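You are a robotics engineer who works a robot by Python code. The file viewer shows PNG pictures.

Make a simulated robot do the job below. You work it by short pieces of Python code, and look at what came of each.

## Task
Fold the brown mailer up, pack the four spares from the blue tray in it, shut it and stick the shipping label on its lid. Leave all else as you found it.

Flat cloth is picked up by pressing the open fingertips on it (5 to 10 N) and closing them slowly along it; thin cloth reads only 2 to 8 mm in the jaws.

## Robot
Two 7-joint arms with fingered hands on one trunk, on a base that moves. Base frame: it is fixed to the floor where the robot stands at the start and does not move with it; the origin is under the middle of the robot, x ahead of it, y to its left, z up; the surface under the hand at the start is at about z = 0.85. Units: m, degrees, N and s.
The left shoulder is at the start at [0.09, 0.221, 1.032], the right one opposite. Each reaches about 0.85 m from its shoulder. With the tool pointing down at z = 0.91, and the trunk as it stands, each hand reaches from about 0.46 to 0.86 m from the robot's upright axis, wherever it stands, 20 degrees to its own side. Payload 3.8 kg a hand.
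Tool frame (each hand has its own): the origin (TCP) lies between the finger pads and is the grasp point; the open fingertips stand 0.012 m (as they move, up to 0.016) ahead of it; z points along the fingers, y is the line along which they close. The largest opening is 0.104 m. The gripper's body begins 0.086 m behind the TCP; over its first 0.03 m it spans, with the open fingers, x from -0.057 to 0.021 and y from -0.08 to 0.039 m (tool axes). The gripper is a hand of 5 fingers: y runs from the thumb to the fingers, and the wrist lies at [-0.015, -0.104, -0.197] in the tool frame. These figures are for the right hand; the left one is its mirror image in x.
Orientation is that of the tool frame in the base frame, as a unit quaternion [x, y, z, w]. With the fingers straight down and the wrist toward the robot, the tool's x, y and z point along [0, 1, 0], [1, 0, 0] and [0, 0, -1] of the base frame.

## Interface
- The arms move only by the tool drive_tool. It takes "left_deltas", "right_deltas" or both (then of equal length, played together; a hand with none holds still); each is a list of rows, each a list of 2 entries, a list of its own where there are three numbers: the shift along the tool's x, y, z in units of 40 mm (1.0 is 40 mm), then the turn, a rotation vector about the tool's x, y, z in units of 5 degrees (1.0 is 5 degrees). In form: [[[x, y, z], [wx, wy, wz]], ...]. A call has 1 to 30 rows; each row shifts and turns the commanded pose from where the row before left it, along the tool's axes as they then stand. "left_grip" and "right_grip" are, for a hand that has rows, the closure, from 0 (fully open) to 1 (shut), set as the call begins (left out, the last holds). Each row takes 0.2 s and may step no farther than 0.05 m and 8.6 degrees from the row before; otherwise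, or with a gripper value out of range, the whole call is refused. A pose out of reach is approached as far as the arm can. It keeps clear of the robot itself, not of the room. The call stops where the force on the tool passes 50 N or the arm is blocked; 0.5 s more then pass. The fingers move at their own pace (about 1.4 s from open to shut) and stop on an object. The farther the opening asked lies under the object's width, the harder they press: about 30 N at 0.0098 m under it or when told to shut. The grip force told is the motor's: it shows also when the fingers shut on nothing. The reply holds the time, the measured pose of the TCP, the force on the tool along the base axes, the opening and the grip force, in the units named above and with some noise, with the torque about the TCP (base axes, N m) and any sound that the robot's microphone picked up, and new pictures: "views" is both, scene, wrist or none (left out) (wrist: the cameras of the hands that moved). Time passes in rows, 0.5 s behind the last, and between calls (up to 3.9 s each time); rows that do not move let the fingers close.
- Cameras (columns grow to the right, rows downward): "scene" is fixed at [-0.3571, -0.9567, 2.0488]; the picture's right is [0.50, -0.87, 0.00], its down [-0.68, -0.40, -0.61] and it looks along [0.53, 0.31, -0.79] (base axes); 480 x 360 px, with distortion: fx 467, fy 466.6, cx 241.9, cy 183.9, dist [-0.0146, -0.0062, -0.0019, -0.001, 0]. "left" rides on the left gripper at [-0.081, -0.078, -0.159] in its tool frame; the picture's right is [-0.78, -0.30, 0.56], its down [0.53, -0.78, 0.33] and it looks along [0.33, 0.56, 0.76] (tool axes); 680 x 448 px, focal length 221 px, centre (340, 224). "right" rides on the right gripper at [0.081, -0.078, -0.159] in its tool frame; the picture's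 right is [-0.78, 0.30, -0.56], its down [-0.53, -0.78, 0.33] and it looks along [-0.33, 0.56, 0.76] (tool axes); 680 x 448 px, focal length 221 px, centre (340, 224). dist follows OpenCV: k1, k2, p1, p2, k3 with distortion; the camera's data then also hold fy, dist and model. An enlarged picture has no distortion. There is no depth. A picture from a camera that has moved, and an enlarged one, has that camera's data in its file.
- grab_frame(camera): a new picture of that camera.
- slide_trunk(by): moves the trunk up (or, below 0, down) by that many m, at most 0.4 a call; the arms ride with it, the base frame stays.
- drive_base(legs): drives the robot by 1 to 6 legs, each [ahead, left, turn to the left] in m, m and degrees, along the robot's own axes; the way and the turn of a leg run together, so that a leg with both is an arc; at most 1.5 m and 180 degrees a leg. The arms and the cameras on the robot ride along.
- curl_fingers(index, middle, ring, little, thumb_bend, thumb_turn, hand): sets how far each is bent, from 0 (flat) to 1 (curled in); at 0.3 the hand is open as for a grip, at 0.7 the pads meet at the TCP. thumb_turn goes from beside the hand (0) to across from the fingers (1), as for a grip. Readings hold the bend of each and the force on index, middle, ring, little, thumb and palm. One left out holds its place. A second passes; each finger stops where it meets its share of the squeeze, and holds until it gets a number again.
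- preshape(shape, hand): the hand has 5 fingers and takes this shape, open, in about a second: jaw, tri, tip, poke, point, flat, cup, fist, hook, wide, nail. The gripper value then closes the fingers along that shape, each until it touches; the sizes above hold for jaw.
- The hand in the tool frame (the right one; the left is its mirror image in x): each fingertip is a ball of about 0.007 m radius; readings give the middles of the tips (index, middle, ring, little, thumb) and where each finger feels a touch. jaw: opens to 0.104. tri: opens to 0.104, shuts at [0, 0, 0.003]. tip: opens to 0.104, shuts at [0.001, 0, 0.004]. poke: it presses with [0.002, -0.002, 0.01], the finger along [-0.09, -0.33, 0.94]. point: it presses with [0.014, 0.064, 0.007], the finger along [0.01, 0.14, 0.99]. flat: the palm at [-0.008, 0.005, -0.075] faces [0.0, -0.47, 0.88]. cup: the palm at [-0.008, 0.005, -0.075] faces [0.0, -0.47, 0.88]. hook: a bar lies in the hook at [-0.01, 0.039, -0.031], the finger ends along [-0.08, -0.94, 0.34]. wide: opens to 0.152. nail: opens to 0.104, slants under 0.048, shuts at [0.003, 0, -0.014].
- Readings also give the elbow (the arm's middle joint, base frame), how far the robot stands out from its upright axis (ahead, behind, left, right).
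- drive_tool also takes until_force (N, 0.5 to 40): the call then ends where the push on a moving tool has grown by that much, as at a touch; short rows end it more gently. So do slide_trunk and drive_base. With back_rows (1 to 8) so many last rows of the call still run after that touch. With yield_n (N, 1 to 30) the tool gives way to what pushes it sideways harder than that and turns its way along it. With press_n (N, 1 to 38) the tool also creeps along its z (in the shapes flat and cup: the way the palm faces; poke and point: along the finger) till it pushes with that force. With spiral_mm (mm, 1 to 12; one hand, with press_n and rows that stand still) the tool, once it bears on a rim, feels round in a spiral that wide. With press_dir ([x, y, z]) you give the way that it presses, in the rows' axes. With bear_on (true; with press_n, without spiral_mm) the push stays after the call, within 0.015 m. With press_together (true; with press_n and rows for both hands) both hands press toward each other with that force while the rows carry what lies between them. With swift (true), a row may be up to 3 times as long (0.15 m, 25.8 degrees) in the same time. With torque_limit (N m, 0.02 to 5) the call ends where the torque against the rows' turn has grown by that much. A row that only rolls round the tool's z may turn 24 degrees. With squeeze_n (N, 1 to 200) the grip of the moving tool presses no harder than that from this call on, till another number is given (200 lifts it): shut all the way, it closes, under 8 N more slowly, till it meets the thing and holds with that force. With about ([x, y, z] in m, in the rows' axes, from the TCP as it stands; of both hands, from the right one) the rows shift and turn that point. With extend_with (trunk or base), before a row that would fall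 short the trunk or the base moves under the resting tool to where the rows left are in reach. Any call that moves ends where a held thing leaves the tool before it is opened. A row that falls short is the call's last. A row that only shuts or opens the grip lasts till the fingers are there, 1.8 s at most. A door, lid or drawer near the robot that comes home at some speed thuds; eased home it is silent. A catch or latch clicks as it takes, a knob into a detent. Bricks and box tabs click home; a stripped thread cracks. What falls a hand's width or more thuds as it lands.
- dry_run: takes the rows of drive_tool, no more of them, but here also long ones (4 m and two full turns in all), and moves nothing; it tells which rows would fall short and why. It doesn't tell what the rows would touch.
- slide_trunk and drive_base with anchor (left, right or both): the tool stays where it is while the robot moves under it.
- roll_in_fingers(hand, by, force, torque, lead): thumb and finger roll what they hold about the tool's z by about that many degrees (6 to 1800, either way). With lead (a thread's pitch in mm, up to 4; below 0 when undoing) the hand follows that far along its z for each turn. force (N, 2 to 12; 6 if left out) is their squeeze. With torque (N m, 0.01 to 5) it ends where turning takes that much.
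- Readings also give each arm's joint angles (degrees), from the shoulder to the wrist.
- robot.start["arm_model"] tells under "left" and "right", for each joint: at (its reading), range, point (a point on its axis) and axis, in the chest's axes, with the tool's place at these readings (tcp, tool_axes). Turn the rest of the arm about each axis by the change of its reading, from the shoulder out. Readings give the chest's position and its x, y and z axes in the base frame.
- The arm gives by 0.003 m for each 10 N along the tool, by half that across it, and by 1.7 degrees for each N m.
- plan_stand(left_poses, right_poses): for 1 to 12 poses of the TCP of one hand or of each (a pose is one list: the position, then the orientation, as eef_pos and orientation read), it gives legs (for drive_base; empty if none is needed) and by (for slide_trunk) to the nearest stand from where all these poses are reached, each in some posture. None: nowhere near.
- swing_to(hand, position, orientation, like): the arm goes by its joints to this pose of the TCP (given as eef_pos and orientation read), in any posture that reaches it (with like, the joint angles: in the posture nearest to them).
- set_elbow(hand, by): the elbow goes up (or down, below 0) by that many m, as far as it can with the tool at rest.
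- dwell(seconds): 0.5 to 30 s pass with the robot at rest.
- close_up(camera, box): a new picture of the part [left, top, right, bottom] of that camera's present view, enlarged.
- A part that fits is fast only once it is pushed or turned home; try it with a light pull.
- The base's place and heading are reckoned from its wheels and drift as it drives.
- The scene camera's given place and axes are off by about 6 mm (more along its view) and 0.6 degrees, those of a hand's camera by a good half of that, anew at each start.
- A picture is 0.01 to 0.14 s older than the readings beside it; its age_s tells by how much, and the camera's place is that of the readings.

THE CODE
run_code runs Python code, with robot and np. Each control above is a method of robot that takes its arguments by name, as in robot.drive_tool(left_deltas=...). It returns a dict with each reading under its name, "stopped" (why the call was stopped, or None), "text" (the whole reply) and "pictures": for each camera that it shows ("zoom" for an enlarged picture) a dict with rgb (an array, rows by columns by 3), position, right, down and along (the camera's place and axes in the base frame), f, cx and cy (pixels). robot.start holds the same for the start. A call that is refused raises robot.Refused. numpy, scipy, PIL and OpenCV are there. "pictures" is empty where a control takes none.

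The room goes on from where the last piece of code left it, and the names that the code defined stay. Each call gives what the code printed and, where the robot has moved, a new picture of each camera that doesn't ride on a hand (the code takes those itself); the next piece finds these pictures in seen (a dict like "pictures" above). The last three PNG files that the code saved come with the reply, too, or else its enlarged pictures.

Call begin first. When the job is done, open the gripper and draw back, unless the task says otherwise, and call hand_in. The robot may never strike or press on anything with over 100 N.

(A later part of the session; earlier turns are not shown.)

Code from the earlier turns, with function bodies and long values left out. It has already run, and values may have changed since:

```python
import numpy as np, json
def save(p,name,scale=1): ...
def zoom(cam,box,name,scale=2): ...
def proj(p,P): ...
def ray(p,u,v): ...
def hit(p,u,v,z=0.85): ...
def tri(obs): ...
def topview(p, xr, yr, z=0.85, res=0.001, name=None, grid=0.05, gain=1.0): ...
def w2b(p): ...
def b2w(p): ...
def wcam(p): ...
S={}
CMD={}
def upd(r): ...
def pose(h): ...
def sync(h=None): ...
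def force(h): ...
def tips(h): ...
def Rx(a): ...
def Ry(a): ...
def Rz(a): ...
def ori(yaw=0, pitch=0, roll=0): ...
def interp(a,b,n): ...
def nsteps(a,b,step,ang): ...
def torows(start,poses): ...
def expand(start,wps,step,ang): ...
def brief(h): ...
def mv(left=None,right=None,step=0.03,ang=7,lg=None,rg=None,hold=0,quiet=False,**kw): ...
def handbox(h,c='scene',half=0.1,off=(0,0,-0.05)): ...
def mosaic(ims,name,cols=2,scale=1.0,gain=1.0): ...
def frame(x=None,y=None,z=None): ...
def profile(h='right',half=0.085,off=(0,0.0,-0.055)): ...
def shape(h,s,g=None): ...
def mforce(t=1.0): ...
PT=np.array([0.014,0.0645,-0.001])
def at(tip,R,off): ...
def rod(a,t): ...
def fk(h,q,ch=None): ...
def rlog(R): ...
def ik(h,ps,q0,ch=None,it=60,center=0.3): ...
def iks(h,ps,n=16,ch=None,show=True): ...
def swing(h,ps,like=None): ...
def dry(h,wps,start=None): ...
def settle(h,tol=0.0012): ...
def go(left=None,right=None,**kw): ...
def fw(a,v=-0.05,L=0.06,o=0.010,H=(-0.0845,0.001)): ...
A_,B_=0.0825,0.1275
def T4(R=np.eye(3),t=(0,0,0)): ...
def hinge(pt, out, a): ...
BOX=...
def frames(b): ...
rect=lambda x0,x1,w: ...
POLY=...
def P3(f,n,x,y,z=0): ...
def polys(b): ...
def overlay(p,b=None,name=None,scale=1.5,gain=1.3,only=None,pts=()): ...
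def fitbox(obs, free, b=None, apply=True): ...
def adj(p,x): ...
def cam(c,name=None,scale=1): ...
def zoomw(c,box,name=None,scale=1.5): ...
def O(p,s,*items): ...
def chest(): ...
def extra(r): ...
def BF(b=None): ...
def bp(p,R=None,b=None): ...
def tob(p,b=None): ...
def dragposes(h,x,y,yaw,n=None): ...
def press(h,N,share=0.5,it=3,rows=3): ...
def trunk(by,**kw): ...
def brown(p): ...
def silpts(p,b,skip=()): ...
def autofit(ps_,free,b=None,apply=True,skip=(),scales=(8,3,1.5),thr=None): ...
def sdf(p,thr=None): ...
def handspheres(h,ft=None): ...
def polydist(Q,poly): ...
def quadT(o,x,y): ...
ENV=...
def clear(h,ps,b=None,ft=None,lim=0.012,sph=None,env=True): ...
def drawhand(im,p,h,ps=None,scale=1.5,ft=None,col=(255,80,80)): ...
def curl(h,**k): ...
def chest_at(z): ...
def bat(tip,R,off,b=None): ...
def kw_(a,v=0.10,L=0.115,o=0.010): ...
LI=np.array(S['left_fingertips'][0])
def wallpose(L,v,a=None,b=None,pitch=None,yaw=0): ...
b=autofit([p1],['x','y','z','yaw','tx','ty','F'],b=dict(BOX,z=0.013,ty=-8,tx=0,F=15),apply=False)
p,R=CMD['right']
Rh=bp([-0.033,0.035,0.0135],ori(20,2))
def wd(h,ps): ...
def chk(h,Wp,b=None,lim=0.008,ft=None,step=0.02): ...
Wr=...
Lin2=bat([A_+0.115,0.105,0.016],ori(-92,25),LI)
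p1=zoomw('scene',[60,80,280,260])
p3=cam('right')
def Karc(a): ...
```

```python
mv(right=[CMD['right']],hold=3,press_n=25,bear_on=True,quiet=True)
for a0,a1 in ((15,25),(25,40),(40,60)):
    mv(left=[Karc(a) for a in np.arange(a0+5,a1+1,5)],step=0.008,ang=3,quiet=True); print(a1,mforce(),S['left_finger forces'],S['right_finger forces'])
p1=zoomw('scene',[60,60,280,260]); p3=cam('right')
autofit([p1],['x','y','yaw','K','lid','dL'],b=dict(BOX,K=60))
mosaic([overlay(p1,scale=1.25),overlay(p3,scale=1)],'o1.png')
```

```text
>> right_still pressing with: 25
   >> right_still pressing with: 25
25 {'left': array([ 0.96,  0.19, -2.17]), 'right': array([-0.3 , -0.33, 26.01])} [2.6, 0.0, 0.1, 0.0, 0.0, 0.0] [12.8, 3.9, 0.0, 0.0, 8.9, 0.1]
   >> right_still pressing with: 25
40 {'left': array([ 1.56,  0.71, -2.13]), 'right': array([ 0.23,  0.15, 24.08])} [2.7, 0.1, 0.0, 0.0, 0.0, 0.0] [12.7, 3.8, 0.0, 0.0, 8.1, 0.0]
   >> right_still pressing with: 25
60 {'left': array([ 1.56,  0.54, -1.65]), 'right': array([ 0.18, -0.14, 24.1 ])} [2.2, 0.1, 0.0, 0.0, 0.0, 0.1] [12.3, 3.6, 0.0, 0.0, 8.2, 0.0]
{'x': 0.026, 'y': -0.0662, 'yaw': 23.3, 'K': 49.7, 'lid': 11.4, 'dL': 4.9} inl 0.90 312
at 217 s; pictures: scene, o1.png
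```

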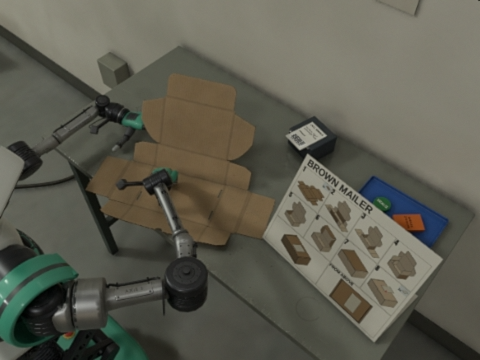

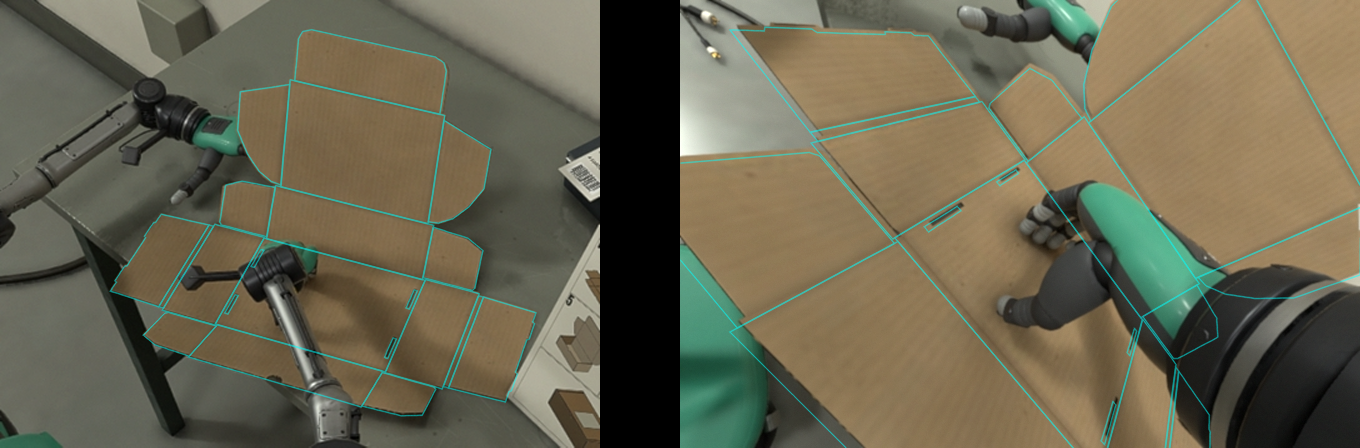

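```python
def Karc(a,L=0.08): return bat(kw_(a,v=0.095,L=L,o=0.009),ori(-104,32),LI)
Wk=[Karc(62,0.10),Karc(66,0.085),Karc(70)]+[Karc(a) for a in range(75,121,5)]
for a in (70,90,110): print(a,clear('left',Karc(a),dict(BOX,K=a,lid=0,dL=0)))
if dry('left',Wk):
    mv(left=Wk[:7],step=0.008,ang=3,quiet=True); print(mforce(),S['left_finger forces'],S['right_finger forces'])
    p1=zoomw('scene',[60,50,280,260]); p3=cam('right')
    autofit([p1,p3],['K','lid','dL'],b=dict(BOX,K=88,lid=0,dL=0))
    i1=overlay(p1,scale=1.25)
    mv(left=[Karc(a) for a in range(85,49,-5)],step=0.008,ang=3,quiet=True); print(mforce(),S['left_finger forces'],S['right_finger forces'])
    p1=zoomw('scene',[60,50,280,260]); p3=cam('right')
    autofit([p1,p3],['K','lid','dL'],b=dict(BOX,K=62,lid=0,dL=0))
    mosaic([i1,overlay(p1,scale=1.25)],'o1.png')
```

```text
70 lid:index2 6, dL:index1 6, K:indexTip 8
90 lid:indexTip 9, K:indexTip 10, dL:index1 12
110 lid:indexTip 11, K:indexTip 11
left 13 every row is in reach
   >> right_still pressing with: 25
{'left': array([2.07, 0.68, 0.17]), 'right': array([-0.14, -0.4 , 23.95])} [2.7, 0.1, 0.0, 0.0, 0.0, 0.0] [12.6, 3.9, 0.0, 0.0, 8.0, 0.1]
{'K': 84.8, 'lid': -0.5, 'dL': 1.4} inl 0.65 438
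   >> right_still pressing with: 25
{'left': array([ 0.3 ,  0.  , -0.82]), 'right': array([ 0.34, -0.04, 23.77])} [0.5, 0.0, 0.0, 0.1, 0.1, 0.0] [12.1, 3.6, 0.0, 0.0, 8.2, 0.1]
{'K': 51.0, 'lid': -2.1, 'dL': 2.0} inl 0.65 491
at 225 s; pictures: scene, o1.png
```

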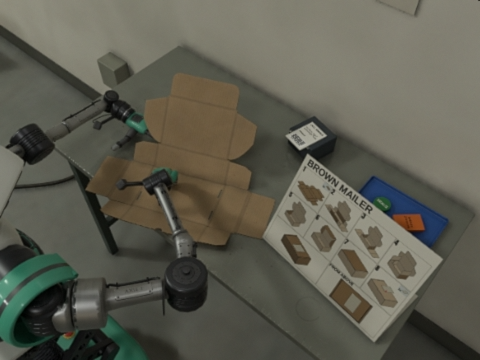

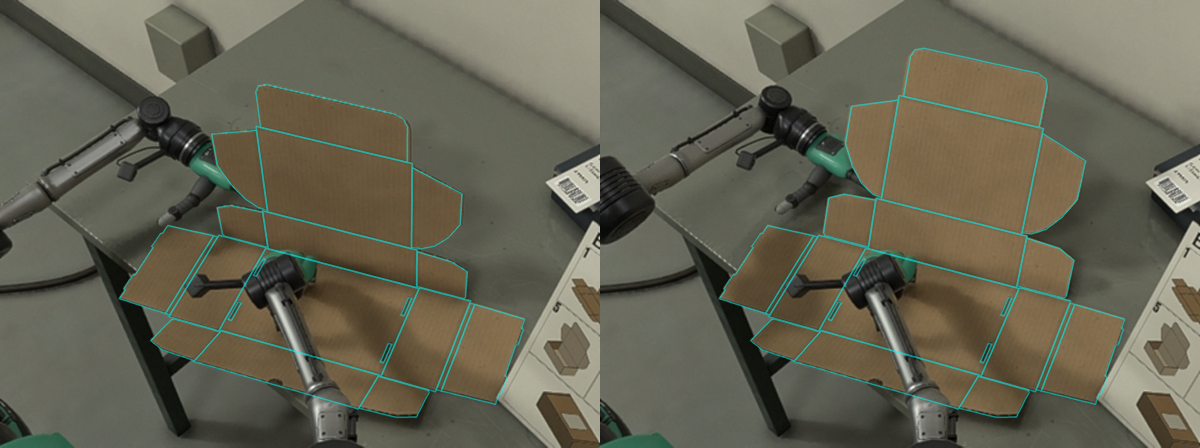

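```python
sync('right'); p,R=CMD['right']
go(right=[(p+[0,0,0.035],R)],step=0.01)
curl('right',index=0.55,middle=0.55,ring=0.55,little=0.55,thumb_bend=0.1,thumb_turn=0); upd(robot.dwell(seconds=2)); print(S['right_fingertips'])
RM=np.array(S['right_fingertips'][1])
Rh=bat([-0.015,0.035,0.0105],ori(10,27),RM)
for a in (110,120,130,135): print(a,clear('right',Rh,dict(BOX,K=a,lid=0,dL=0)),'|',clear('left',Karc(a,0.075),dict(BOX,K=a,lid=0,dL=0),lim=0.02))
chk('right',[(Rh[0]+[0,0,0.03],Rh[1]),Rh]); dry('left',[Karc(a,0.075) for a in range(55,141,10)])
```

```text
R p [-0.0165 -0.0297  0.0495] err [-1.  -0.9  0.1] 0.1deg F [ 0.6 -0.1  1.1] w 0.0634 gf 0.0 ff [0.0, 0.0, 0.0, 0.0, 0.0, 0.0] q [96, 42, -90, 107, 72, -54, 24]
right [0.54, 0.55, 0.55, 0.41, 0.17, 0.64] [[0.006, 0.0268, 0.0052], [-0.0104, 0.0271, 0.0041], [-0.0272, 0.0275, -0.0007], [-0.0468, 0.0457, -0.0133], [0.0514, -0.0723, -0.0153]]
[[0.006, 0.0268, 0.0052], [-0.0104, 0.0271, 0.0041], [-0.0272, 0.0275, -0.0007], [-0.0468, 0.0457, -0.0133], [0.0914, -0.0611, -0.0489]]
110 F:thumbTip -7, FL:thumbTip -2, base:indexTip -1(middleTip -0), table:indexTip 2(middleTip 3) | K:indexTip 0(middleTip 18), lid:indexTip 2, dL:index2 7, KL:index1 10
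120 F:thumbTip -7, FL:thumbTip -2, base:indexTip -1(middleTip -0), table:indexTip 2(middleTip 3) | K:indexTip 1(middleTip 17), lid:indexTip 2, dL:index2 9, KL:index1 11
130 F:thumbTip -7, FL:thumbTip -2, base:indexTip -1(middleTip -0), table:indexTip 2(middleTip 3) | K:indexTip 1(middleTip 15), lid:indexTip 2, dL:index2 10, KL:index1 12(palm 19)
135 F:thumbTip -7, FL:thumbTip -2, base:indexTip -1(middleTip -0), table:indexTip 2(middleTip 3) | K:indexTip 1(middleTip 14), lid:indexTip 2, dL:index2 10, KL:index1 12(palm 18)
right wrist dist 0.333..0.390
   4 / 6 F:thumbTip 3, FL:thumbTip 4
   5 / 6 F:thumbTip -7, FL:thumbTip -2, base:indexTip -1(middleTip -0), table:indexTip 2(middleTip 3)
right 3 every row is in reach
left 9 every row is in reach
at 231 s; pictures: scene
```

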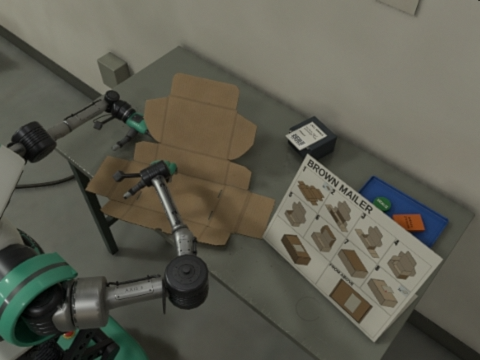

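```python
def curl(h,wait=4,**k):
    for i in range(wait):
        b0=np.array(S[h+'_fingertips']); r=upd(robot.curl_fingers(hand=h,**k)); extra(r); upd(robot.dwell(seconds=0.6))
        if np.abs(np.array(S[h+'_fingertips'])-b0).max()<0.003: break
    print(h,S[h+'_bend'],S[h+'_fingertips'])
curl('right',thumb_bend=0.1,thumb_turn=0)
Rh=bat([-0.008,0.03,0.0105],ori(10,23),RM)
s=clear('right',Rh,dict(BOX,K=133,lid=0,dL=0)); print(s)
if 'thumbTip -' not in s:
    go(right=[(Rh[0]+[0,0,0.02],Rh[1])],step=0.015)
    mv(right=[(Rh[0]-[0,0,0.004],Rh[1])],step=0.003,until_force=6)
    dn=CMD['right'][1].T@[0,0,-1]
    mv(right=[CMD['right']],hold=4,press_n=15,bear_on=True,press_dir=list(map(float,dn)))
    p1=zoomw('scene',[60,50,280,260]); autofit([p1],['x','y','yaw','K','lid'])
    for a0,a1 in ((50,90),(90,110),(110,130)):
        mv(left=[Karc(a,0.077) for a in np.arange(a0+5,a1+1,5)],step=0.008,ang=3,quiet=True); print(a1,mforce(),S['left_finger forces'],S['right_finger forces'])
    p1=zoomw('scene',[60,50,280,260]); p3=cam('right')
    autofit([p1,p3],['x','y','yaw','K','lid'],b=dict(BOX,K=126,lid=0,dL=0))
    mosaic([overlay(p1,scale=1.25),overlay(p3,scale=1)],'o1.png')
```

```text
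right [0.54, 0.55, 0.55, 0.41, 0.07, 0.01] [[0.006, 0.0268, 0.0052], [-0.0104, 0.0271, 0.0041], [-0.0272, 0.0275, -0.0007], [-0.043, 0.0458, -0.0137], [0.1087, -0.0427, -0.0877]]
base:indexTip -1(middleTip -0), table:indexTip 2(middleTip 3)
R p [-0.0199 -0.0482  0.022 ] err [ 1.2 -0.5 -1.7] 0.2deg F [-0.5  0.2 -0.2] w 0.1392 gf 0.3 ff [0.1, 0.0, 0.0, 0.0, 0.0, 0.1] q [78, 56, -88, 123, 22, -40, 61]
STOPPED stopped in row 8 (right hand): the force on the tool changed by as much as was asked; the commanded pose now lies on the row's line, as far along as the tool got
R p [-0.0191 -0.0468  0.0044] err [1.9 0.9 4.7] 0.5deg F [-0.4  0.4  2.2] w 0.1392 gf 0.6 ff [0.0, 1.6, 0.0, 0.1, 0.0, 0.0] q [75, 55, -88, 122, 18, -39, 62]
   >> right_still pressing with: 15
R p [-0.0187 -0.0458  0.0015] err [ 0.4  1.  -2.9] 0.9deg F [-1.  -0.8 13.9] w 0.1394 gf 7.8 ff [9.8, 5.2, 0.1, 0.0, 0.0, 0.1] q [74, 55, -87, 121, 16, -38, 63]
R p [-0.0187 -0.0458  0.0015] err [0. 0. 0.] 0.0deg F [-1.  -0.8 13.9] w 0.1394 gf 7.8 ff [9.8, 5.2, 0.1, 0.0, 0.0, 0.1] q [74, 55, -87, 121, 16, -38, 63]
{'x': 0.026, 'y': -0.0659, 'yaw': 23.3, 'K': 42.2, 'lid': 12.0} inl 0.85 310
   >> right_still pressing with: 15
90 {'left': array([1.62, 0.87, 0.35]), 'right': array([-2.33, -1.89, 14.26])} [2.8, 0.0, 0.0, 0.0, 0.0, 0.1] [6.2, 8.3, 0.0, 0.0, 0.1, 0.0]
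   >> right_still pressing with: 15
110 {'left': array([1.95, 0.95, 1.08]), 'right': array([-2.38, -1.88, 13.89])} [2.6, 0.0, 0.0, 0.0, 0.0, 0.1] [11.5, 3.4, 0.0, 0.1, 0.0, 0.0]
   >> right_still pressing with: 15
130 {'left': array([0.55, 0.5 , 2.79]), 'right': array([-2.34, -2.69, 14.88])} [4.4, 0.0, 0.0, 0.0, 0.1, 0.0] [10.1, 5.4, 0.1, 0.0, 0.1, 0.0]
{'x': 0.028, 'y': -0.0632, 'yaw': 22.8, 'K': 126.5, 'lid': 1.4} inl 0.66 486
at 248 s; pictures: scene, o1.png
```

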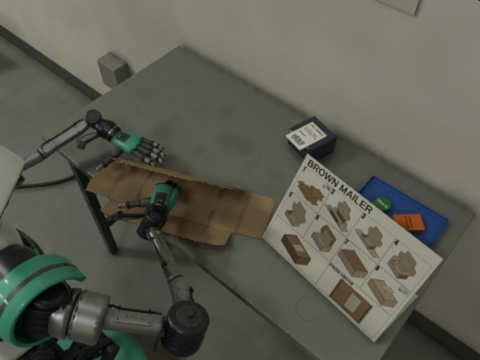

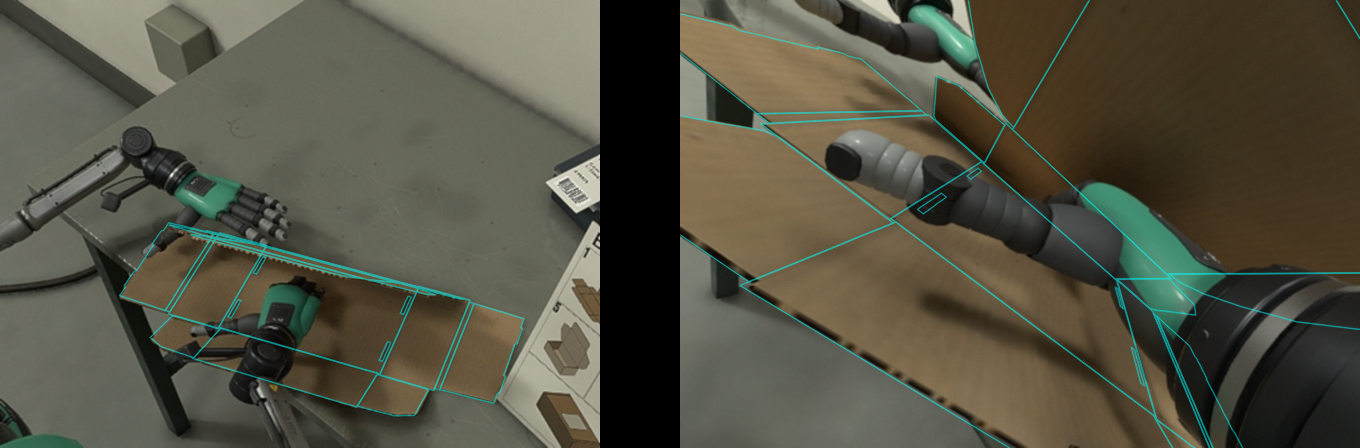

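```python
mv(left=[Karc(a,0.077) for a in range(125,64,-5)],step=0.008,ang=3,quiet=True); print(mforce(),S['left_finger forces'])
def look(free,b0=None,cams=('scene','right'),box=[60,50,280,260],name='o1.png',fit=None,**kw):
    P=[zoomw('scene',box) if c=='scene' else cam(c) for c in cams]
    if free: autofit([P[i] for i in (fit or range(len(P)))],free,b=dict(BOX,**(b0 or {})),**kw)
    elif b0: BOX.update(b0)
    mosaic([overlay(p,scale=448/p['rgb'].shape[0]) for p in P],name,cols=2)
    return P
P_=look(['K','lid','dL','dR','tuck'],dict(K=88,lid=0,x=0.026,y=-0.066,yaw=23.3))
upd(robot.dwell(seconds=10)); P_=look(['K','lid'])
```

```text
>> right_still pressing with: 15
{'left': array([-0.31, -0.17,  0.06]), 'right': array([-3.07, -1.62, 13.64])} [0.0, 0.0, 0.1, 0.1, 0.1, 0.0]
{'K': 84.6, 'lid': 1.0, 'dL': 5.3, 'dR': -1.2, 'tuck': 6.6} inl 0.66 471
{'K': 84.9, 'lid': 0.6} inl 0.66 466
at 263 s; pictures: scene, o1.png
```

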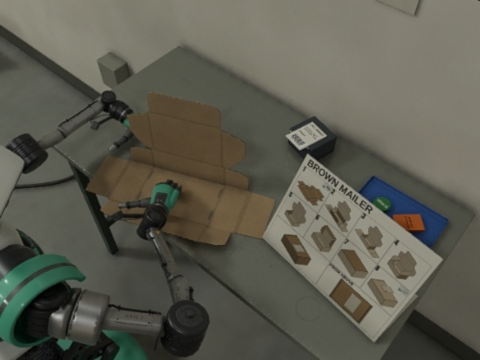

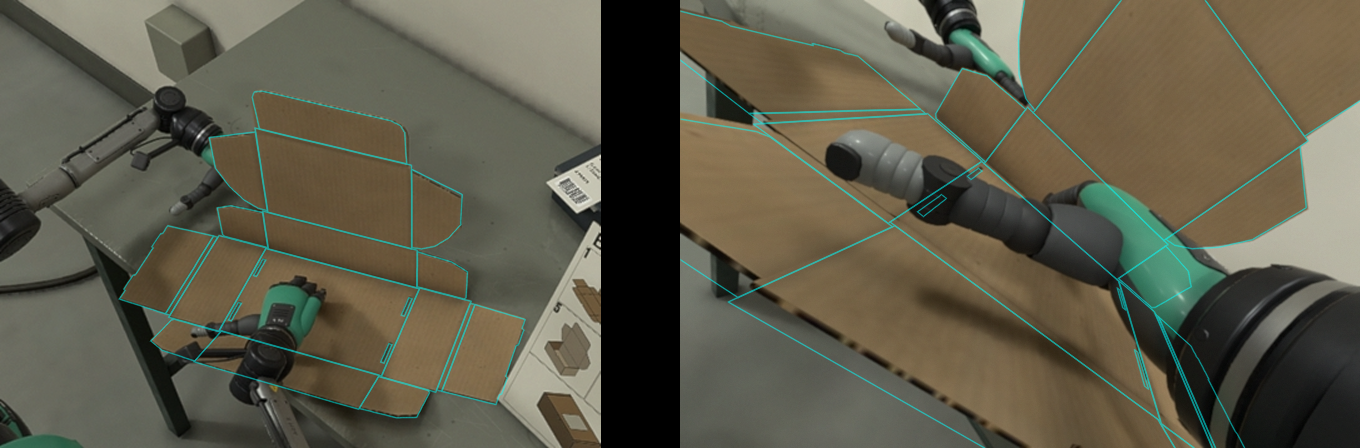

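```python
BOX.update(K=85,lid=0.5,dL=2,dR=0,tuck=2,F=19)
sync()
# left out from behind the lid
Wl=[bat(kw_(65,v=0.26,L=0.10),ori(-95,30),LI),bp([0.06,0.30,0.16],ori(-80,15))]
chk('left',Wl)
p,R=CMD['right']; Wr=[(p+[0,0,0.06],R),bp([-0.13,-0.03,0.11],ori(15,40))]
chk('right',Wr)
```

```text
left wrist dist 0.405..0.602
left 6 every row is in reach
right wrist dist 0.268..0.349
right 3 every row is in reach
at 263 s; pictures: scene
```

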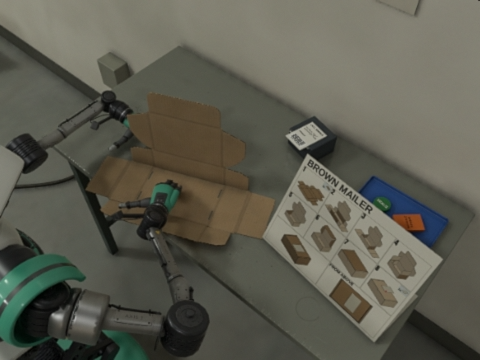

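```python
go(left=Wl,right=Wr,step=0.025)
def shape(h,s,g=None):
    for i in range(4):
        b0=np.array(S[h+'_fingertips']); upd(robot.preshape(shape=s,hand=h)); upd(robot.dwell(seconds=0.6))
        if np.abs(np.array(S[h+'_fingertips'])-b0).max()<0.003: break
    if g is not None: mv(**{h:[CMD[h]],h[0]+'g':g},hold=3,quiet=True)
    print(h,s,S[h+'_fingertips'])
shape('left','jaw',0.1); shape('right','point')
Lh=bp([0.003,0.035,0.0145],ori(-88,1.0))
def fw(a,v=0.03,L=0.066,o=0.0095):
    a=np.radians(a); return np.array([-A_-L*np.cos(a)-o*np.sin(a),v,0.0015+L*np.sin(a)-o*np.cos(a)])
def Farc(a): return bat(fw(a,v=np.interp(a,[20,70],[0.04,0.03])),ori(5,np.interp(a,[20,60,130],[62,55,40])),PT)
for a in (20,40,60,90,110,130,135): print(a,clear('right',Farc(a),dict(BOX,F=a)),'|',clear('left',Lh,dict(BOX,F=a),env=False), round(wd('right',Farc(a)),3))
chk('left',[bp([0.0,0.2,0.13],ori(-88,5)),(Lh[0]+[0,0,0.04],Lh[1]),Lh])
F0=bat(fw(19,0.04,0.105,0.016),ori(5,62),PT); F1=bat(fw(19,0.04,0.066,0.016),ori(5,62),PT)
chk('right',[bat([-0.185,0.0,0.08],ori(15,55),PT),F0,F1]); dry('right',[bat([-0.185,0.0,0.08],ori(15,55),PT),F0,F1]+[Farc(a) for a in range(30,136,15)])
```

```text
L p [-0.0371  0.2333  0.1595] err [ 0.4  0.1 -0.5] 0.5deg F [0.  0.4 0.8] w 0.1681 gf 0.1 ff [0.1, 0.0, 0.0, 0.0, 0.0, 0.1] q [41, 61, -11, 110, 98, -73, -27]
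R p [-0.0815 -0.1452  0.1097] err [-0.  -0.2 -0.3] 0.4deg F [-0.2  0.9 -0.2] w 0.1399 gf 0.1 ff [0.0, 0.0, 0.1, 0.0, 0.0, 0.0] q [68, 92, -78, 141, -10, -13, 89]
left jaw [[-0.0059, 0.0547, 0.0048], [0.0114, 0.0538, 0.0041], [0.0265, 0.0555, -0.0004], [0.0433, 0.0542, -0.0171], [0.0001, -0.0544, 0.0029]]
right point [[0.0123, 0.0627, 0.0003], [-0.0083, -0.007, -0.057], [-0.0244, -0.0108, -0.0617], [-0.037, -0.0089, -0.0662], [0.018, 0.0305, -0.027]]
20 F:index2 -0 | base:thumbTip 0(indexTip 0) 0.35
40 F:indexTip 2 | base:thumbTip 0(indexTip 0) 0.32
60 F:indexTip 1 | base:thumbTip 0(indexTip 0) 0.299
90 F:indexTip 1 | base:thumbTip 0(indexTip 0) 0.283
110 F:indexTip -0 | base:thumbTip 0(indexTip 0) 0.287
130 F:indexTip -1 | base:thumbTip 0(indexTip 0) 0.298
135 F:indexTip -1 | base:thumbTip 0(indexTip 0), F:index0 10 0.303
left wrist dist 0.391..0.491
   18 / 19 base:thumbTip 0(indexTip 0), table:thumbTip 3(indexTip 3)
left 6 every row is in reach
right wrist dist 0.260..0.355
   12 / 13 F:index2 6
right 4 every row is in reach
right 12 every row is in reach
at 276 s; pictures: scene
```

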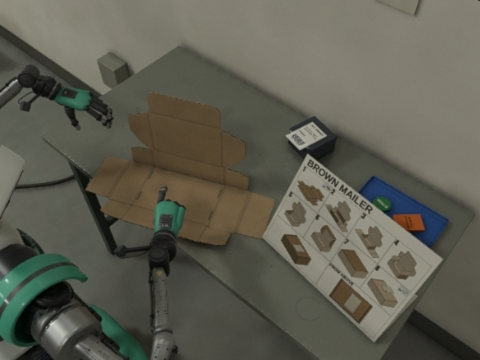

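```python
def hold(h,ps,N,share=0.5,pre=None,up=0.02):
    go(**{h:(pre or [])+[(ps[0]+[0,0,up],ps[1])]},step=0.025,quiet=True)
    mv(**{h:[(ps[0]-[0,0,0.004],ps[1])]},step=0.004,until_force=6,quiet=True); sync(h)
    mv(**{h:[CMD[h]]},hold=3,press_n=N,bear_on=True,quiet=True)
    press(h,N,share)
go(right=[bat([-0.185,0.0,0.08],ori(15,55),PT),F0],step=0.02)
hold('left',Lh,25,pre=[bp([0.0,0.2,0.13],ori(-88,5))])
mv(right=[F1],step=0.008,until_force=5)
for a0,a1 in ((20,45),(45,70),(70,90)):
    mv(right=[Farc(a) for a in np.arange(a0+5,a1+1,5)],step=0.008,ang=3,quiet=True); print(a1,mforce(),S['left_finger forces'],S['right_finger forces'])
P_=look(['x','y','yaw','F'],dict(F=86),cams=('scene','left'),fit=[0])
```

```text
R p [-0.1816 -0.1301 -0.037 ] err [-0.8 -0.6 -0.1] 0.1deg F [-0.5  0.1 -0.4] w 0.0962 gf 0.1 ff [0.0, 0.0, 0.0, 0.0, 0.0, 0.2] q [53, 72, -116, 127, -96, -70, 135]
   >> left_still pressing with: 25
   >> left_still pressing with: 25
L p [ 0.0155 -0.0347  0.0128] err [0. 0. 0.] 0.0deg F [-1.5  4.2 24.1] w 0.0930 gf 0.3 ff [0.1, 14.0, 0.1, 0.0, 11.0, 0.0] q [63, 19, -51, 87, 62, -71, -16]
   >> left_still pressing with: 25
R p [-0.1482 -0.1176 -0.0489] err [-1.2 -2.7  0.7] 0.4deg F [-0.5 -0.1  0.8] w 0.0962 gf 0.1 ff [0.1, 0.0, 0.0, 0.0, 0.1, 0.0] q [54, 66, -113, 122, -92, -68, 136]
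   >> left_still pressing with: 25
45 {'left': array([-0.48,  2.61, 23.98]), 'right': array([-1.41,  0.23, -2.57])} [0.0, 13.4, 0.0, 0.0, 10.7, 0.0] [2.6, 0.0, 0.0, 0.1, 0.0, 0.1]
   >> left_still pressing with: 25
70 {'left': array([ 0.58,  0.84, 23.19]), 'right': array([-3.33,  0.02, -2.45])} [0.0, 12.5, 0.0, 0.1, 10.8, 0.1] [3.8, 0.0, 0.0, 0.1, 0.1, 0.1]
   >> left_still pressing with: 25
90 {'left': array([ 0.46,  0.94, 23.34]), 'right': array([-2.46, -0.53, -0.9 ])} [0.0, 13.3, 0.0, 0.0, 9.7, 0.0] [4.6, 0.0, 0.1, 0.1, 0.1, 0.0]
{'x': 0.0264, 'y': -0.0657, 'yaw': 23.3, 'F': 75.9} inl 0.74 320
at 298 s; pictures: scene, o1.png
```

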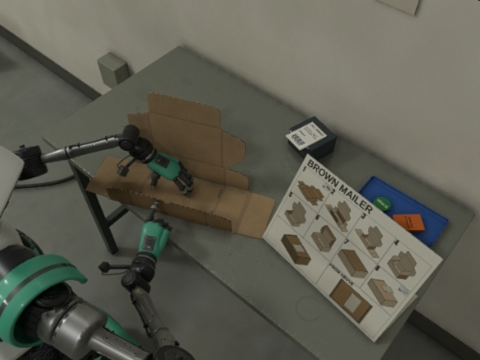

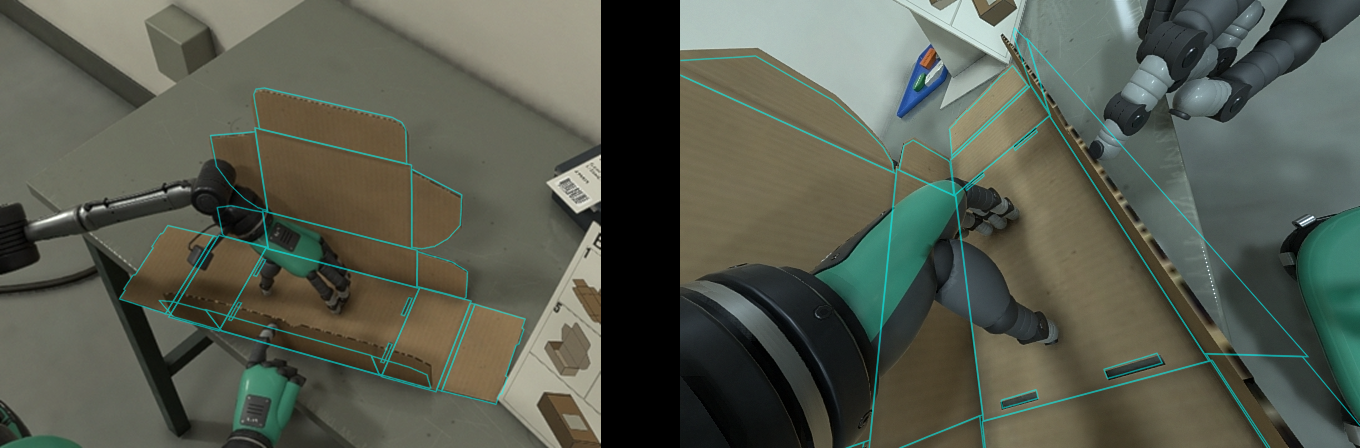

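```python
for a0,a1 in ((90,115),(115,135)):
    mv(right=[Farc(a) for a in np.arange(a0+5,a1+1,5)],step=0.008,ang=3,quiet=True); print(a1,mforce(),S['left_finger forces'],S['right_finger forces'],tob(tips('right')[0]))
pA=cam('left'); i1=overlay(pA,dict(BOX,F=130),scale=1)
mv(right=[Farc(a) for a in range(130,69,-10)],step=0.008,ang=3,quiet=True); print(mforce())
pB=cam('left'); i2=overlay(pB,dict(BOX,F=88),scale=1)
mosaic([i1,i2],'o1.png')
```

```text
>> left_still pressing with: 25
115 {'left': array([ 0.16,  0.84, 23.64]), 'right': array([-2.64, -1.83, -1.  ])} [0.0, 13.6, 0.0, 0.0, 10.3, 0.1] [4.5, 0.1, 0.0, 0.0, 0.0, 0.1] [-0.068   0.0296  0.0665]
   >> left_still pressing with: 25
135 {'left': array([-0.18,  2.  , 24.37]), 'right': array([-2.87, -1.25,  1.77])} [0.0, 14.0, 0.1, 0.1, 10.3, 0.1] [4.0, 0.0, 0.0, 0.1, 0.1, 0.0] [-0.0449  0.0306  0.0603]
   >> left_still pressing with: 25
{'left': array([-0.62,  1.68, 24.29]), 'right': array([-0.06, -0.18, -0.14])}
at 307 s; pictures: scene, o1.png
```

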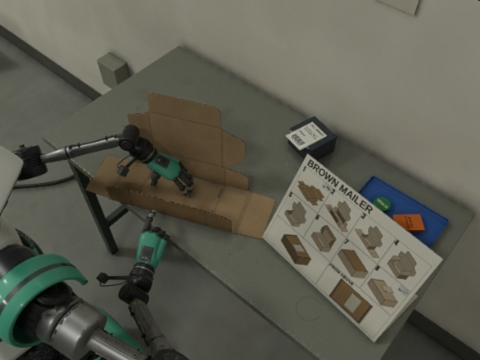

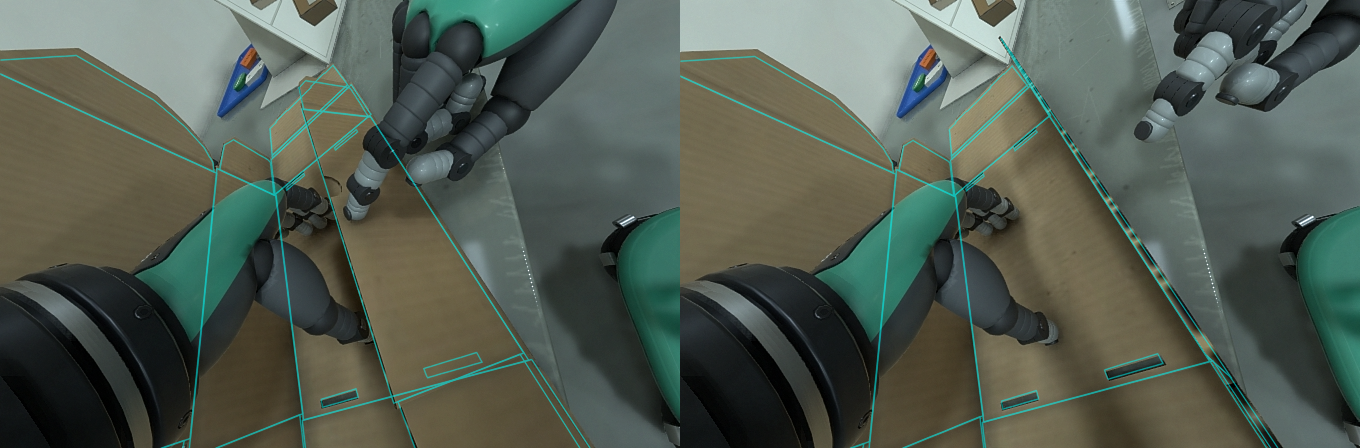

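```python
BOX.update(F=88,x=0.0262,y=-0.0658,yaw=23.3)
sync(); p,R=CMD['left']
go(left=[(p+[0,0,0.11],R),bp([-0.02,0.25,0.15],ori(-70,5))],step=0.025)
go(right=[bat([-0.13,0.0,0.10],ori(10,50),PT)])
trunk(0.13)
shape('right','jaw',0.6)
G0=bp([-0.0838,-0.02,0.045],ori(0,0))
TGT=dict(x=-0.055,y=0.04,yaw=0.7)
G1=bp([-0.0838,-0.02,0.045],ori(0,0),TGT)
Wr=[(G0[0]+[0,0,0.09],G0[1]),G0]
chk('right',Wr); dry('right',Wr+[G1])
```

```text
L p [-0.0911  0.1562  0.1525] err [-0.   0.3  2.5] 0.5deg F [-0.4 -0.2  0.4] w 0.0933 gf 0.1 ff [0.0, 0.0, 0.0, 0.1, 0.0, 0.0] q [49, 57, -21, 128, 79, -81, 5]
R p [-0.119  -0.1507  0.0508] err [0.6 0.6 0.9] 0.1deg F [0.6 0.2 0.6] w 0.0961 gf 0.1 ff [0.0, 0.0, 0.0, 0.0, 0.0, 0.0] q [66, 91, -100, 141, -76, -34, 136]
chest [-0.5553 -0.001   0.4147]
right jaw [[0.0052, 0.0284, 0.0046], [-0.0112, 0.0279, 0.0044], [-0.0271, 0.0286, 0.0006], [-0.042, 0.0306, -0.0124], [-0.0008, -0.0296, 0.0037]]
right wrist dist 0.294..0.423
right 6 every row is in reach
right 9 every row is in reach
at 322 s; pictures: scene
```

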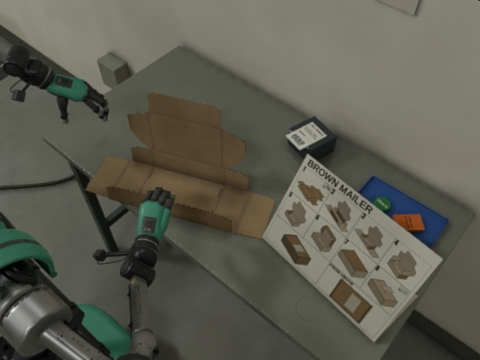

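```python
go(right=Wr[:1]); mv(right=Wr[1:],step=0.015,until_force=5)
mv(right=[CMD['right']],rg=1,squeeze_n=18,hold=3); print(S['right_fingertips'])
W=dragposes('right',TGT['x'],TGT['y'],TGT['yaw'])
mv(right=W); print(mforce())
P_=look(['x','y','yaw','K'],TGT,cams=('scene','right'),box=[40,60,260,260],fit=[0])
```

```text
R p [-0.0428 -0.1178  0.1348] err [ 0.  -0.4 -0.2] 0.4deg F [-0.1 -0.1  0.3] w 0.0414 gf 0.1 ff [0.1, 0.0, 0.1, 0.1, 0.0, 0.1] q [70, 53, -78, 113, 52, -60, 42]
R p [-0.0433 -0.1153  0.0457] err [-0.4  2.   0.7] 0.5deg F [ 0.5  0.5 -1. ] w 0.0414 gf 0.0 ff [0.0, 0.1, 0.1, 0.0, 0.1, 0.0] q [62, 50, -83, 106, 41, -50, 45]
R p [-0.0434 -0.1154  0.0455] err [-0.5  1.9  0.5] 0.5deg F [ 0.5 -0.6  0.2] w 0.0000 gf 18.1 ff [8.6, 4.4, 2.3, 1.8, 16.9, 0.0] q [62, 50, -83, 106, 41, -50, 45]
[[0.0068, 0.0055, 0.0029], [-0.0122, 0.0049, 0.0031], [-0.0271, 0.0044, 0.0], [-0.0431, 0.0028, -0.0119], [0.0006, -0.0081, 0.0028]]
R p [-0.1386  0.0189  0.0453] err [-0.1 -0.1  0.3] 0.7deg F [-0.3  0.3  0.4] w 0.0000 gf 17.6 ff [13.0, 3.3, 1.1, 0.1, 16.8, 0.0] q [55, 26, -85, 113, 17, -88, 85]
{'left': array([-0.25,  0.34, -0.05]), 'right': array([0.69, 0.04, 0.77])}
{'x': -0.0533, 'y': 0.0268, 'yaw': -7.7, 'K': 81.9} inl 0.92 303
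at 336 s; pictures: scene, o1.png
```

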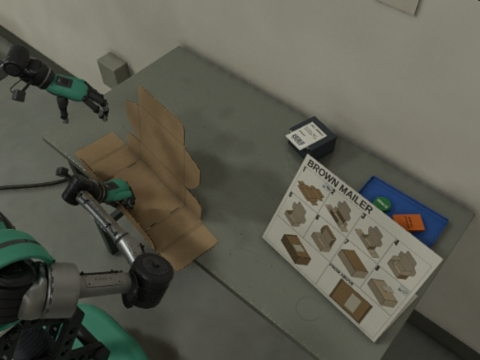

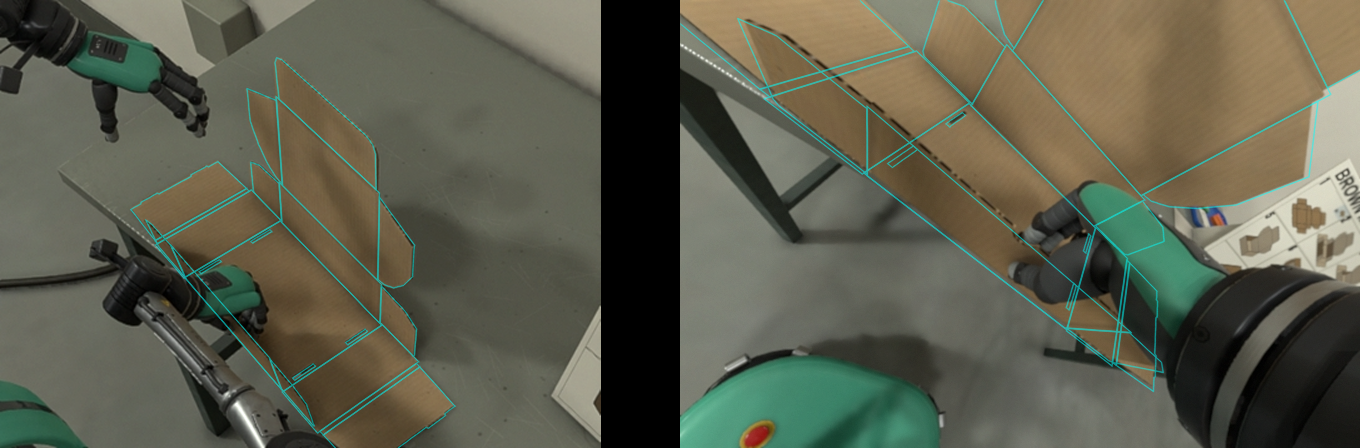

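```python
W=dragposes('right',-0.054,0.022,4.0)
mv(right=W)
P_=look(['x','y','yaw','K'],dict(x=-0.054,y=0.025,yaw=0),cams=('scene','right'),box=[40,70,260,280],fit=[0])
```

```text
R p [-0.134  -0.0029  0.0451] err [1.9 0.  0.1] 0.5deg F [ 0.3 -1.4 -0.4] w 0.0000 gf 18.3 ff [12.6, 2.2, 1.7, 0.0, 16.6, 0.1] q [56, 34, -85, 117, 20, -77, 74]
{'x': -0.0525, 'y': 0.0209, 'yaw': 2.8, 'K': 81.6} inl 0.88 321
at 337 s; pictures: scene, o1.png
```

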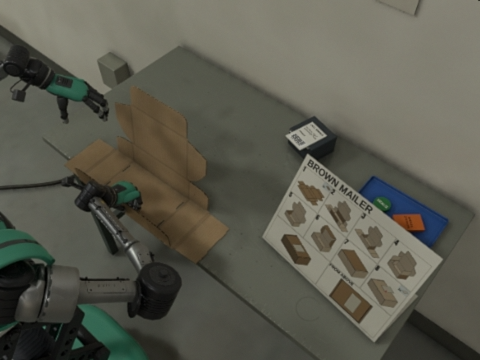

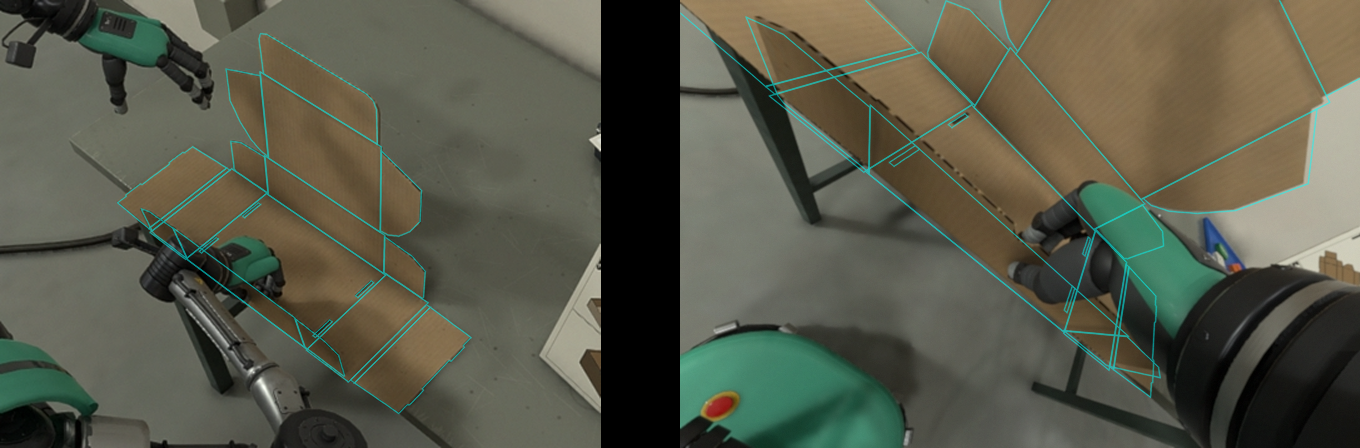

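```python
mv(right=[CMD['right']],rg=0.6,squeeze_n=200,hold=3,quiet=True)
p,R=CMD['right']; go(right=[(p+[0,0,0.085],R)],step=0.02)
shape('left','point'); curl('left',index=0.1)
LP=np.array(S['left_fingertips'][0]); FT_LP=np.array(S['left_fingertips'])
P_=look(['x','y','yaw','K'],cams=('scene','right'),box=[40,70,260,280],fit=[0])
def earpt(name,e,b=None,L=0.066,zh=0.035,o=0.0092):
    c=dict(b or BOX); c[name]=e; f=frames(c); sg=np.sign(POLY[name][1,1]); return P3(f,name,L,sg*zh,-o),c
def mind(h,ps,b,sph,excl=(),env=True):
    C,r,nm=sph; k=np.array([not any(n.startswith(x) for x in excl) for n in nm]); Wp=ps[0]+C[k]@ps[1].T; f=frames(b); best=(9,'')
    for n,T,pl_ in [(n,f[n],POLY[n]) for n in POLY]+([(n,)+ENV[n] for n in ENV] if env else []):
        d=polydist((Wp-T[:3,3])@T[:3,:3],pl_)-r[k]-0.0015; i=np.argmin(d)
        if d[i]<best[0]: best=(d[i],n+':'+nm[k][i])
    return best
sph=handspheres('left')
for name,b0 in (('KL',dict(BOX)),('FL',dict(BOX,KL=92))):
    res=[]
    for yaw in range(-120,1,15):
        for pitch in (-35,-25,-15,0):
            for roll in (-15,0,15):
                R=Rz(BOX['yaw'])@ori(yaw,pitch,roll); m=(9,'')
                for e in (0,45,90,120,140):
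                    P,c=earpt(name,e,b0); m=min(m,mind('left',(P-R@LP,R),c,sph,('indexTip','index2'),False)+(e,))
                res.append((round(m[0]*1000,1),yaw,pitch,roll,m[1:]))
    res.sort(reverse=True); print(name); [print('  ',x) for x in res[:14]]
```

```text
R p [-0.1365 -0.0027  0.13  ] err [-0.6  0.3  0. ] 0.5deg F [-0.1 -0.5  0.6] w 0.0407 gf 0.1 ff [0.0, 0.1, 0.1, 0.0, 0.0, 0.0] q [62, 35, -79, 124, 30, -86, 72]
left point [[-0.0136, 0.0623, 0.0002], [0.0088, -0.007, -0.0565], [0.0249, -0.0093, -0.0622], [0.037, -0.0101, -0.0657], [-0.0183, 0.0305, -0.0268]]
left [0.1, 1.0, 1.0, 1.0, 0.99, 0.87] [[-0.0089, 0.0857, -0.0131], [0.0088, -0.007, -0.0565], [0.0249, -0.0093, -0.0622], [0.037, -0.0101, -0.0657], [-0.0183, 0.0305, -0.0268]]
{'x': -0.0527, 'y': 0.0208, 'yaw': 2.8, 'K': 81.8} inl 0.82 323
KL
   (np.float64(-0.4), -15, -35, -15, ('KL:index1', 0))
   (np.float64(-0.4), -30, -35, -15, ('KL:index1', 140))
   (np.float64(-0.9), -60, -25, -15, ('KL:index1', 0))
   (np.float64(-1.7), -45, -35, -15, ('KL:index1', 140))
   (np.float64(-1.9), 0, -35, -15, ('KL:index1', 0))
   (np.float64(-2.1), 0, -35, 0, ('KL:index1', 45))
   (np.float64(-2.3), -45, -25, -15, ('KL:index1', 0))
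   (np.float64(-3.1), -15, -35, 0, ('KL:index1', 45))
   (np.float64(-3.4), -60, -15, -15, ('KL:index1', 0))
   (np.float64(-4.0), -30, -25, -15, ('KL:index1', 0))
   (np.float64(-4.1), -30, -35, 0, ('KL:index1', 45))
   (np.float64(-4.3), -60, -35, -15, ('dL:palm', 140))
   (np.float64(-4.7), -60, 0, -15, ('KL:index1', 0))
   (np.float64(-5.1), -45, -35, 0, ('KL:index1', 45))
FL
   (np.float64(2.4), -75, 0, 0, ('FL:index1', 0))
   (np.float64(2.3), -105, 0, 15, ('FL:index1', 0))
   (np.float64(2.0), -90, 0, 15, ('FL:index1', 140))
   (np.float64(1.8), -120, -15, 15, ('KL:middle1', 140))
   (np.float64(0.9), -60, 0, 0, ('FL:thumbTip', 140))
   (np.float64(0.7), -75, -15, 0, ('FL:index1', 0))
   (np.float64(0.5), -105, -15, 15, ('FL:index1', 140))
   (np.float64(0.2), -60, -15, 0, ('FL:index1', 140))
   (np.float64(-0.1), -60, 0, -15, ('FL:index1', 0))
   (np.float64(-0.4), -75, -25, 0, ('FL:index1', 0))
   (np.float64(-0.4), -90, 0, 0, ('FL:index1', 0))
   (np.float64(-0.6), -60, -25, 0, ('FL:index1', 140))
   (np.float64(-0.6), -90, -15, 0, ('FL:index1', 0))
   (np.float64(-0.7), -90, -25, 0, ('FL:index1', 0))
at 347 s; pictures: scene, o1.png
```

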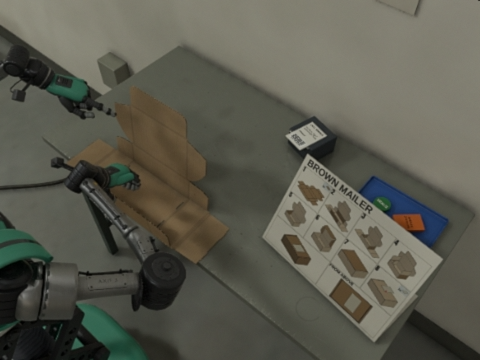

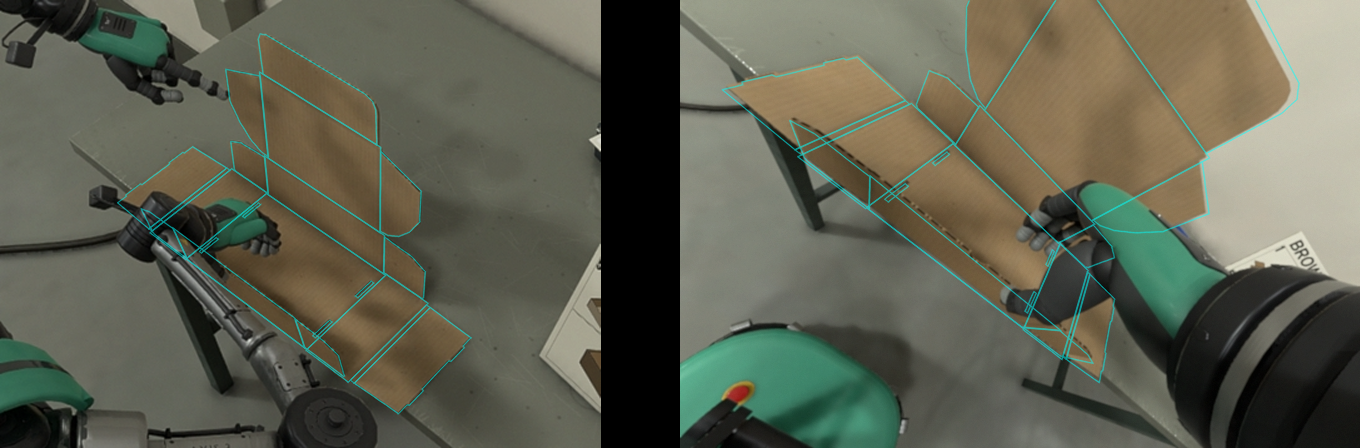

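```python
def earpose(h,name,e,tab,b0=None,off=None,**k):
    sg=1 if h=='left' else -1; E=[t[0] for t in tab]; y,pi,ro=[np.interp(e,E,[t[i] for t in tab]) for i in (1,2,3)]
    R=Rz(BOX['yaw'])@ori(sg*y,pi,sg*ro); P,c=earpt(name,e,b0,**k); return (P-R@(off if off is not None else np.array(S[h+'_fingertips'][0])),R),c
TK=[(0,-80,-5,-15),(45,-75,-5,-12),(90,-65,-5,-3),(140,-50,-12,3)]
TF=[(0,-72,0,0),(90,-75,0,0),(140,-78,-3,0)]
Hr=bp([0.01,-0.045,0.0145],ori(88,1.0))
for name,tab,b0 in (('KL',TK,dict(BOX)),('FL',TF,dict(BOX,KL=92))):
    for e in (-10,0,30,60,90,110,125,140):
        ps_,c=earpose('left',name,e,tab,b0,zh=0.03); q,er,mg,_=ik('left',ps_,S['left_joint angles'])
        print(name,e,clear('left',ps_,c,lim=0.01),np.round(q).astype(int),round(er,3))
```

```text
KL -10 KL:index1 -3 [ 71  19 -51   8  87 -89 -90] 0.026
KL 0 KL:index1 -1 [ 73  17 -48   2  84 -89 -93] 0.019
KL 30 KL:indexTip 0 [ 58  39 -56  48  99 -82 -71] 0.0
KL 60 KL:indexTip 0 [ 46  49 -49  74  94 -73 -57] 0.0
KL 90 KL:indexTip 0 [ 36  54 -43  92  83 -64 -41] 0.0
KL 110 KL:indexTip 0 [ 36  53 -46  99  72 -63 -26] 0.0
KL 125 KL:indexTip 0 [ 38  51 -49 102  65 -64 -15] 0.0
KL 140 KL:indexTip 0 [ 42  48 -54 102  59 -67  -6] 0.0
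FL -10 FL:indexTip 0 [ -5  75 -18 111  99 -49 -61] 0.0
FL 0 FL:indexTip 0 [ -1  73 -20 108  98 -51 -61] 0.0
FL 30 FL:indexTip 0 [ 11  66 -27 101  96 -58 -61] 0.0
FL 60 FL:indexTip 0 [ 22  60 -33  96  93 -61 -60] 0.0
FL 90 FL:indexTip 0 [ 28  56 -39  94  89 -62 -57] 0.0
FL 110 FL:indexTip 0 [ 31  54 -42  95  87 -62 -54] 0.0
FL 125 FL:indexTip 0 [ 33  53 -44  97  84 -63 -51] 0.0
FL 140 FL:indexTip 0 [ 33  53 -46  99  82 -63 -48] 0.0
at 347 s; pictures: none, as the robot has not moved
```

```python
go(left=[(CMD['left'][0]+[0,0.06,0],CMD['left'][1])],right=[(Hr[0]+[-0.02,0,0.13],ori(45,2))])
trunk(-0.10,anchor='both')
mv(right=[CMD['right']],rg=0.2,hold=1,quiet=True)
pre=[(Hr[0]+[0,0,0.11],Hr[1])]
chk('right',pre+[(Hr[0]+[0,0,0.01],Hr[1])])
K0=earpose('left','KL',-10,TK,zh=0.03)[0]; Kout=(K0[0]+Rz(BOX['yaw'])@[0,0.045,0],K0[1])
Wl=[(Kout[0]+[-0.03,0.02,0.1],Kout[1]),Kout,K0]
chk('left',Wl); dry('left',Wl+[earpose('left','KL',e,TK,zh=0.03)[0] for e in range(0,141,20)])
```

```text
L p [-0.0863  0.2147  0.2793] err [1.1 0.1 1.1] 0.7deg F [ 0.3 -0.8 -0.1] w 0.0424 gf 0.1 ff [0.1, 0.1, 0.0, 0.0, 0.1, 0.0] q [40, 60, -19, 117, 84, -78, -8]
R p [-0.0606 -0.0226  0.1463] err [-0.1  1.1  1.8] 0.4deg F [-0.1  0.6  0. ] w 0.0407 gf 0.1 ff [0.0, 0.1, 0.0, 0.0, 0.0, 0.1] q [69, 42, -76, 109, 59, -57, 23]
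chest [-0.5305 -0.0018  0.3157]
right wrist dist 0.392..0.484
right 6 every row is in reach
left wrist dist 0.395..0.615
left 6 every row is in reach
left 14 every row is in reach
at 354 s; pictures: scene
```

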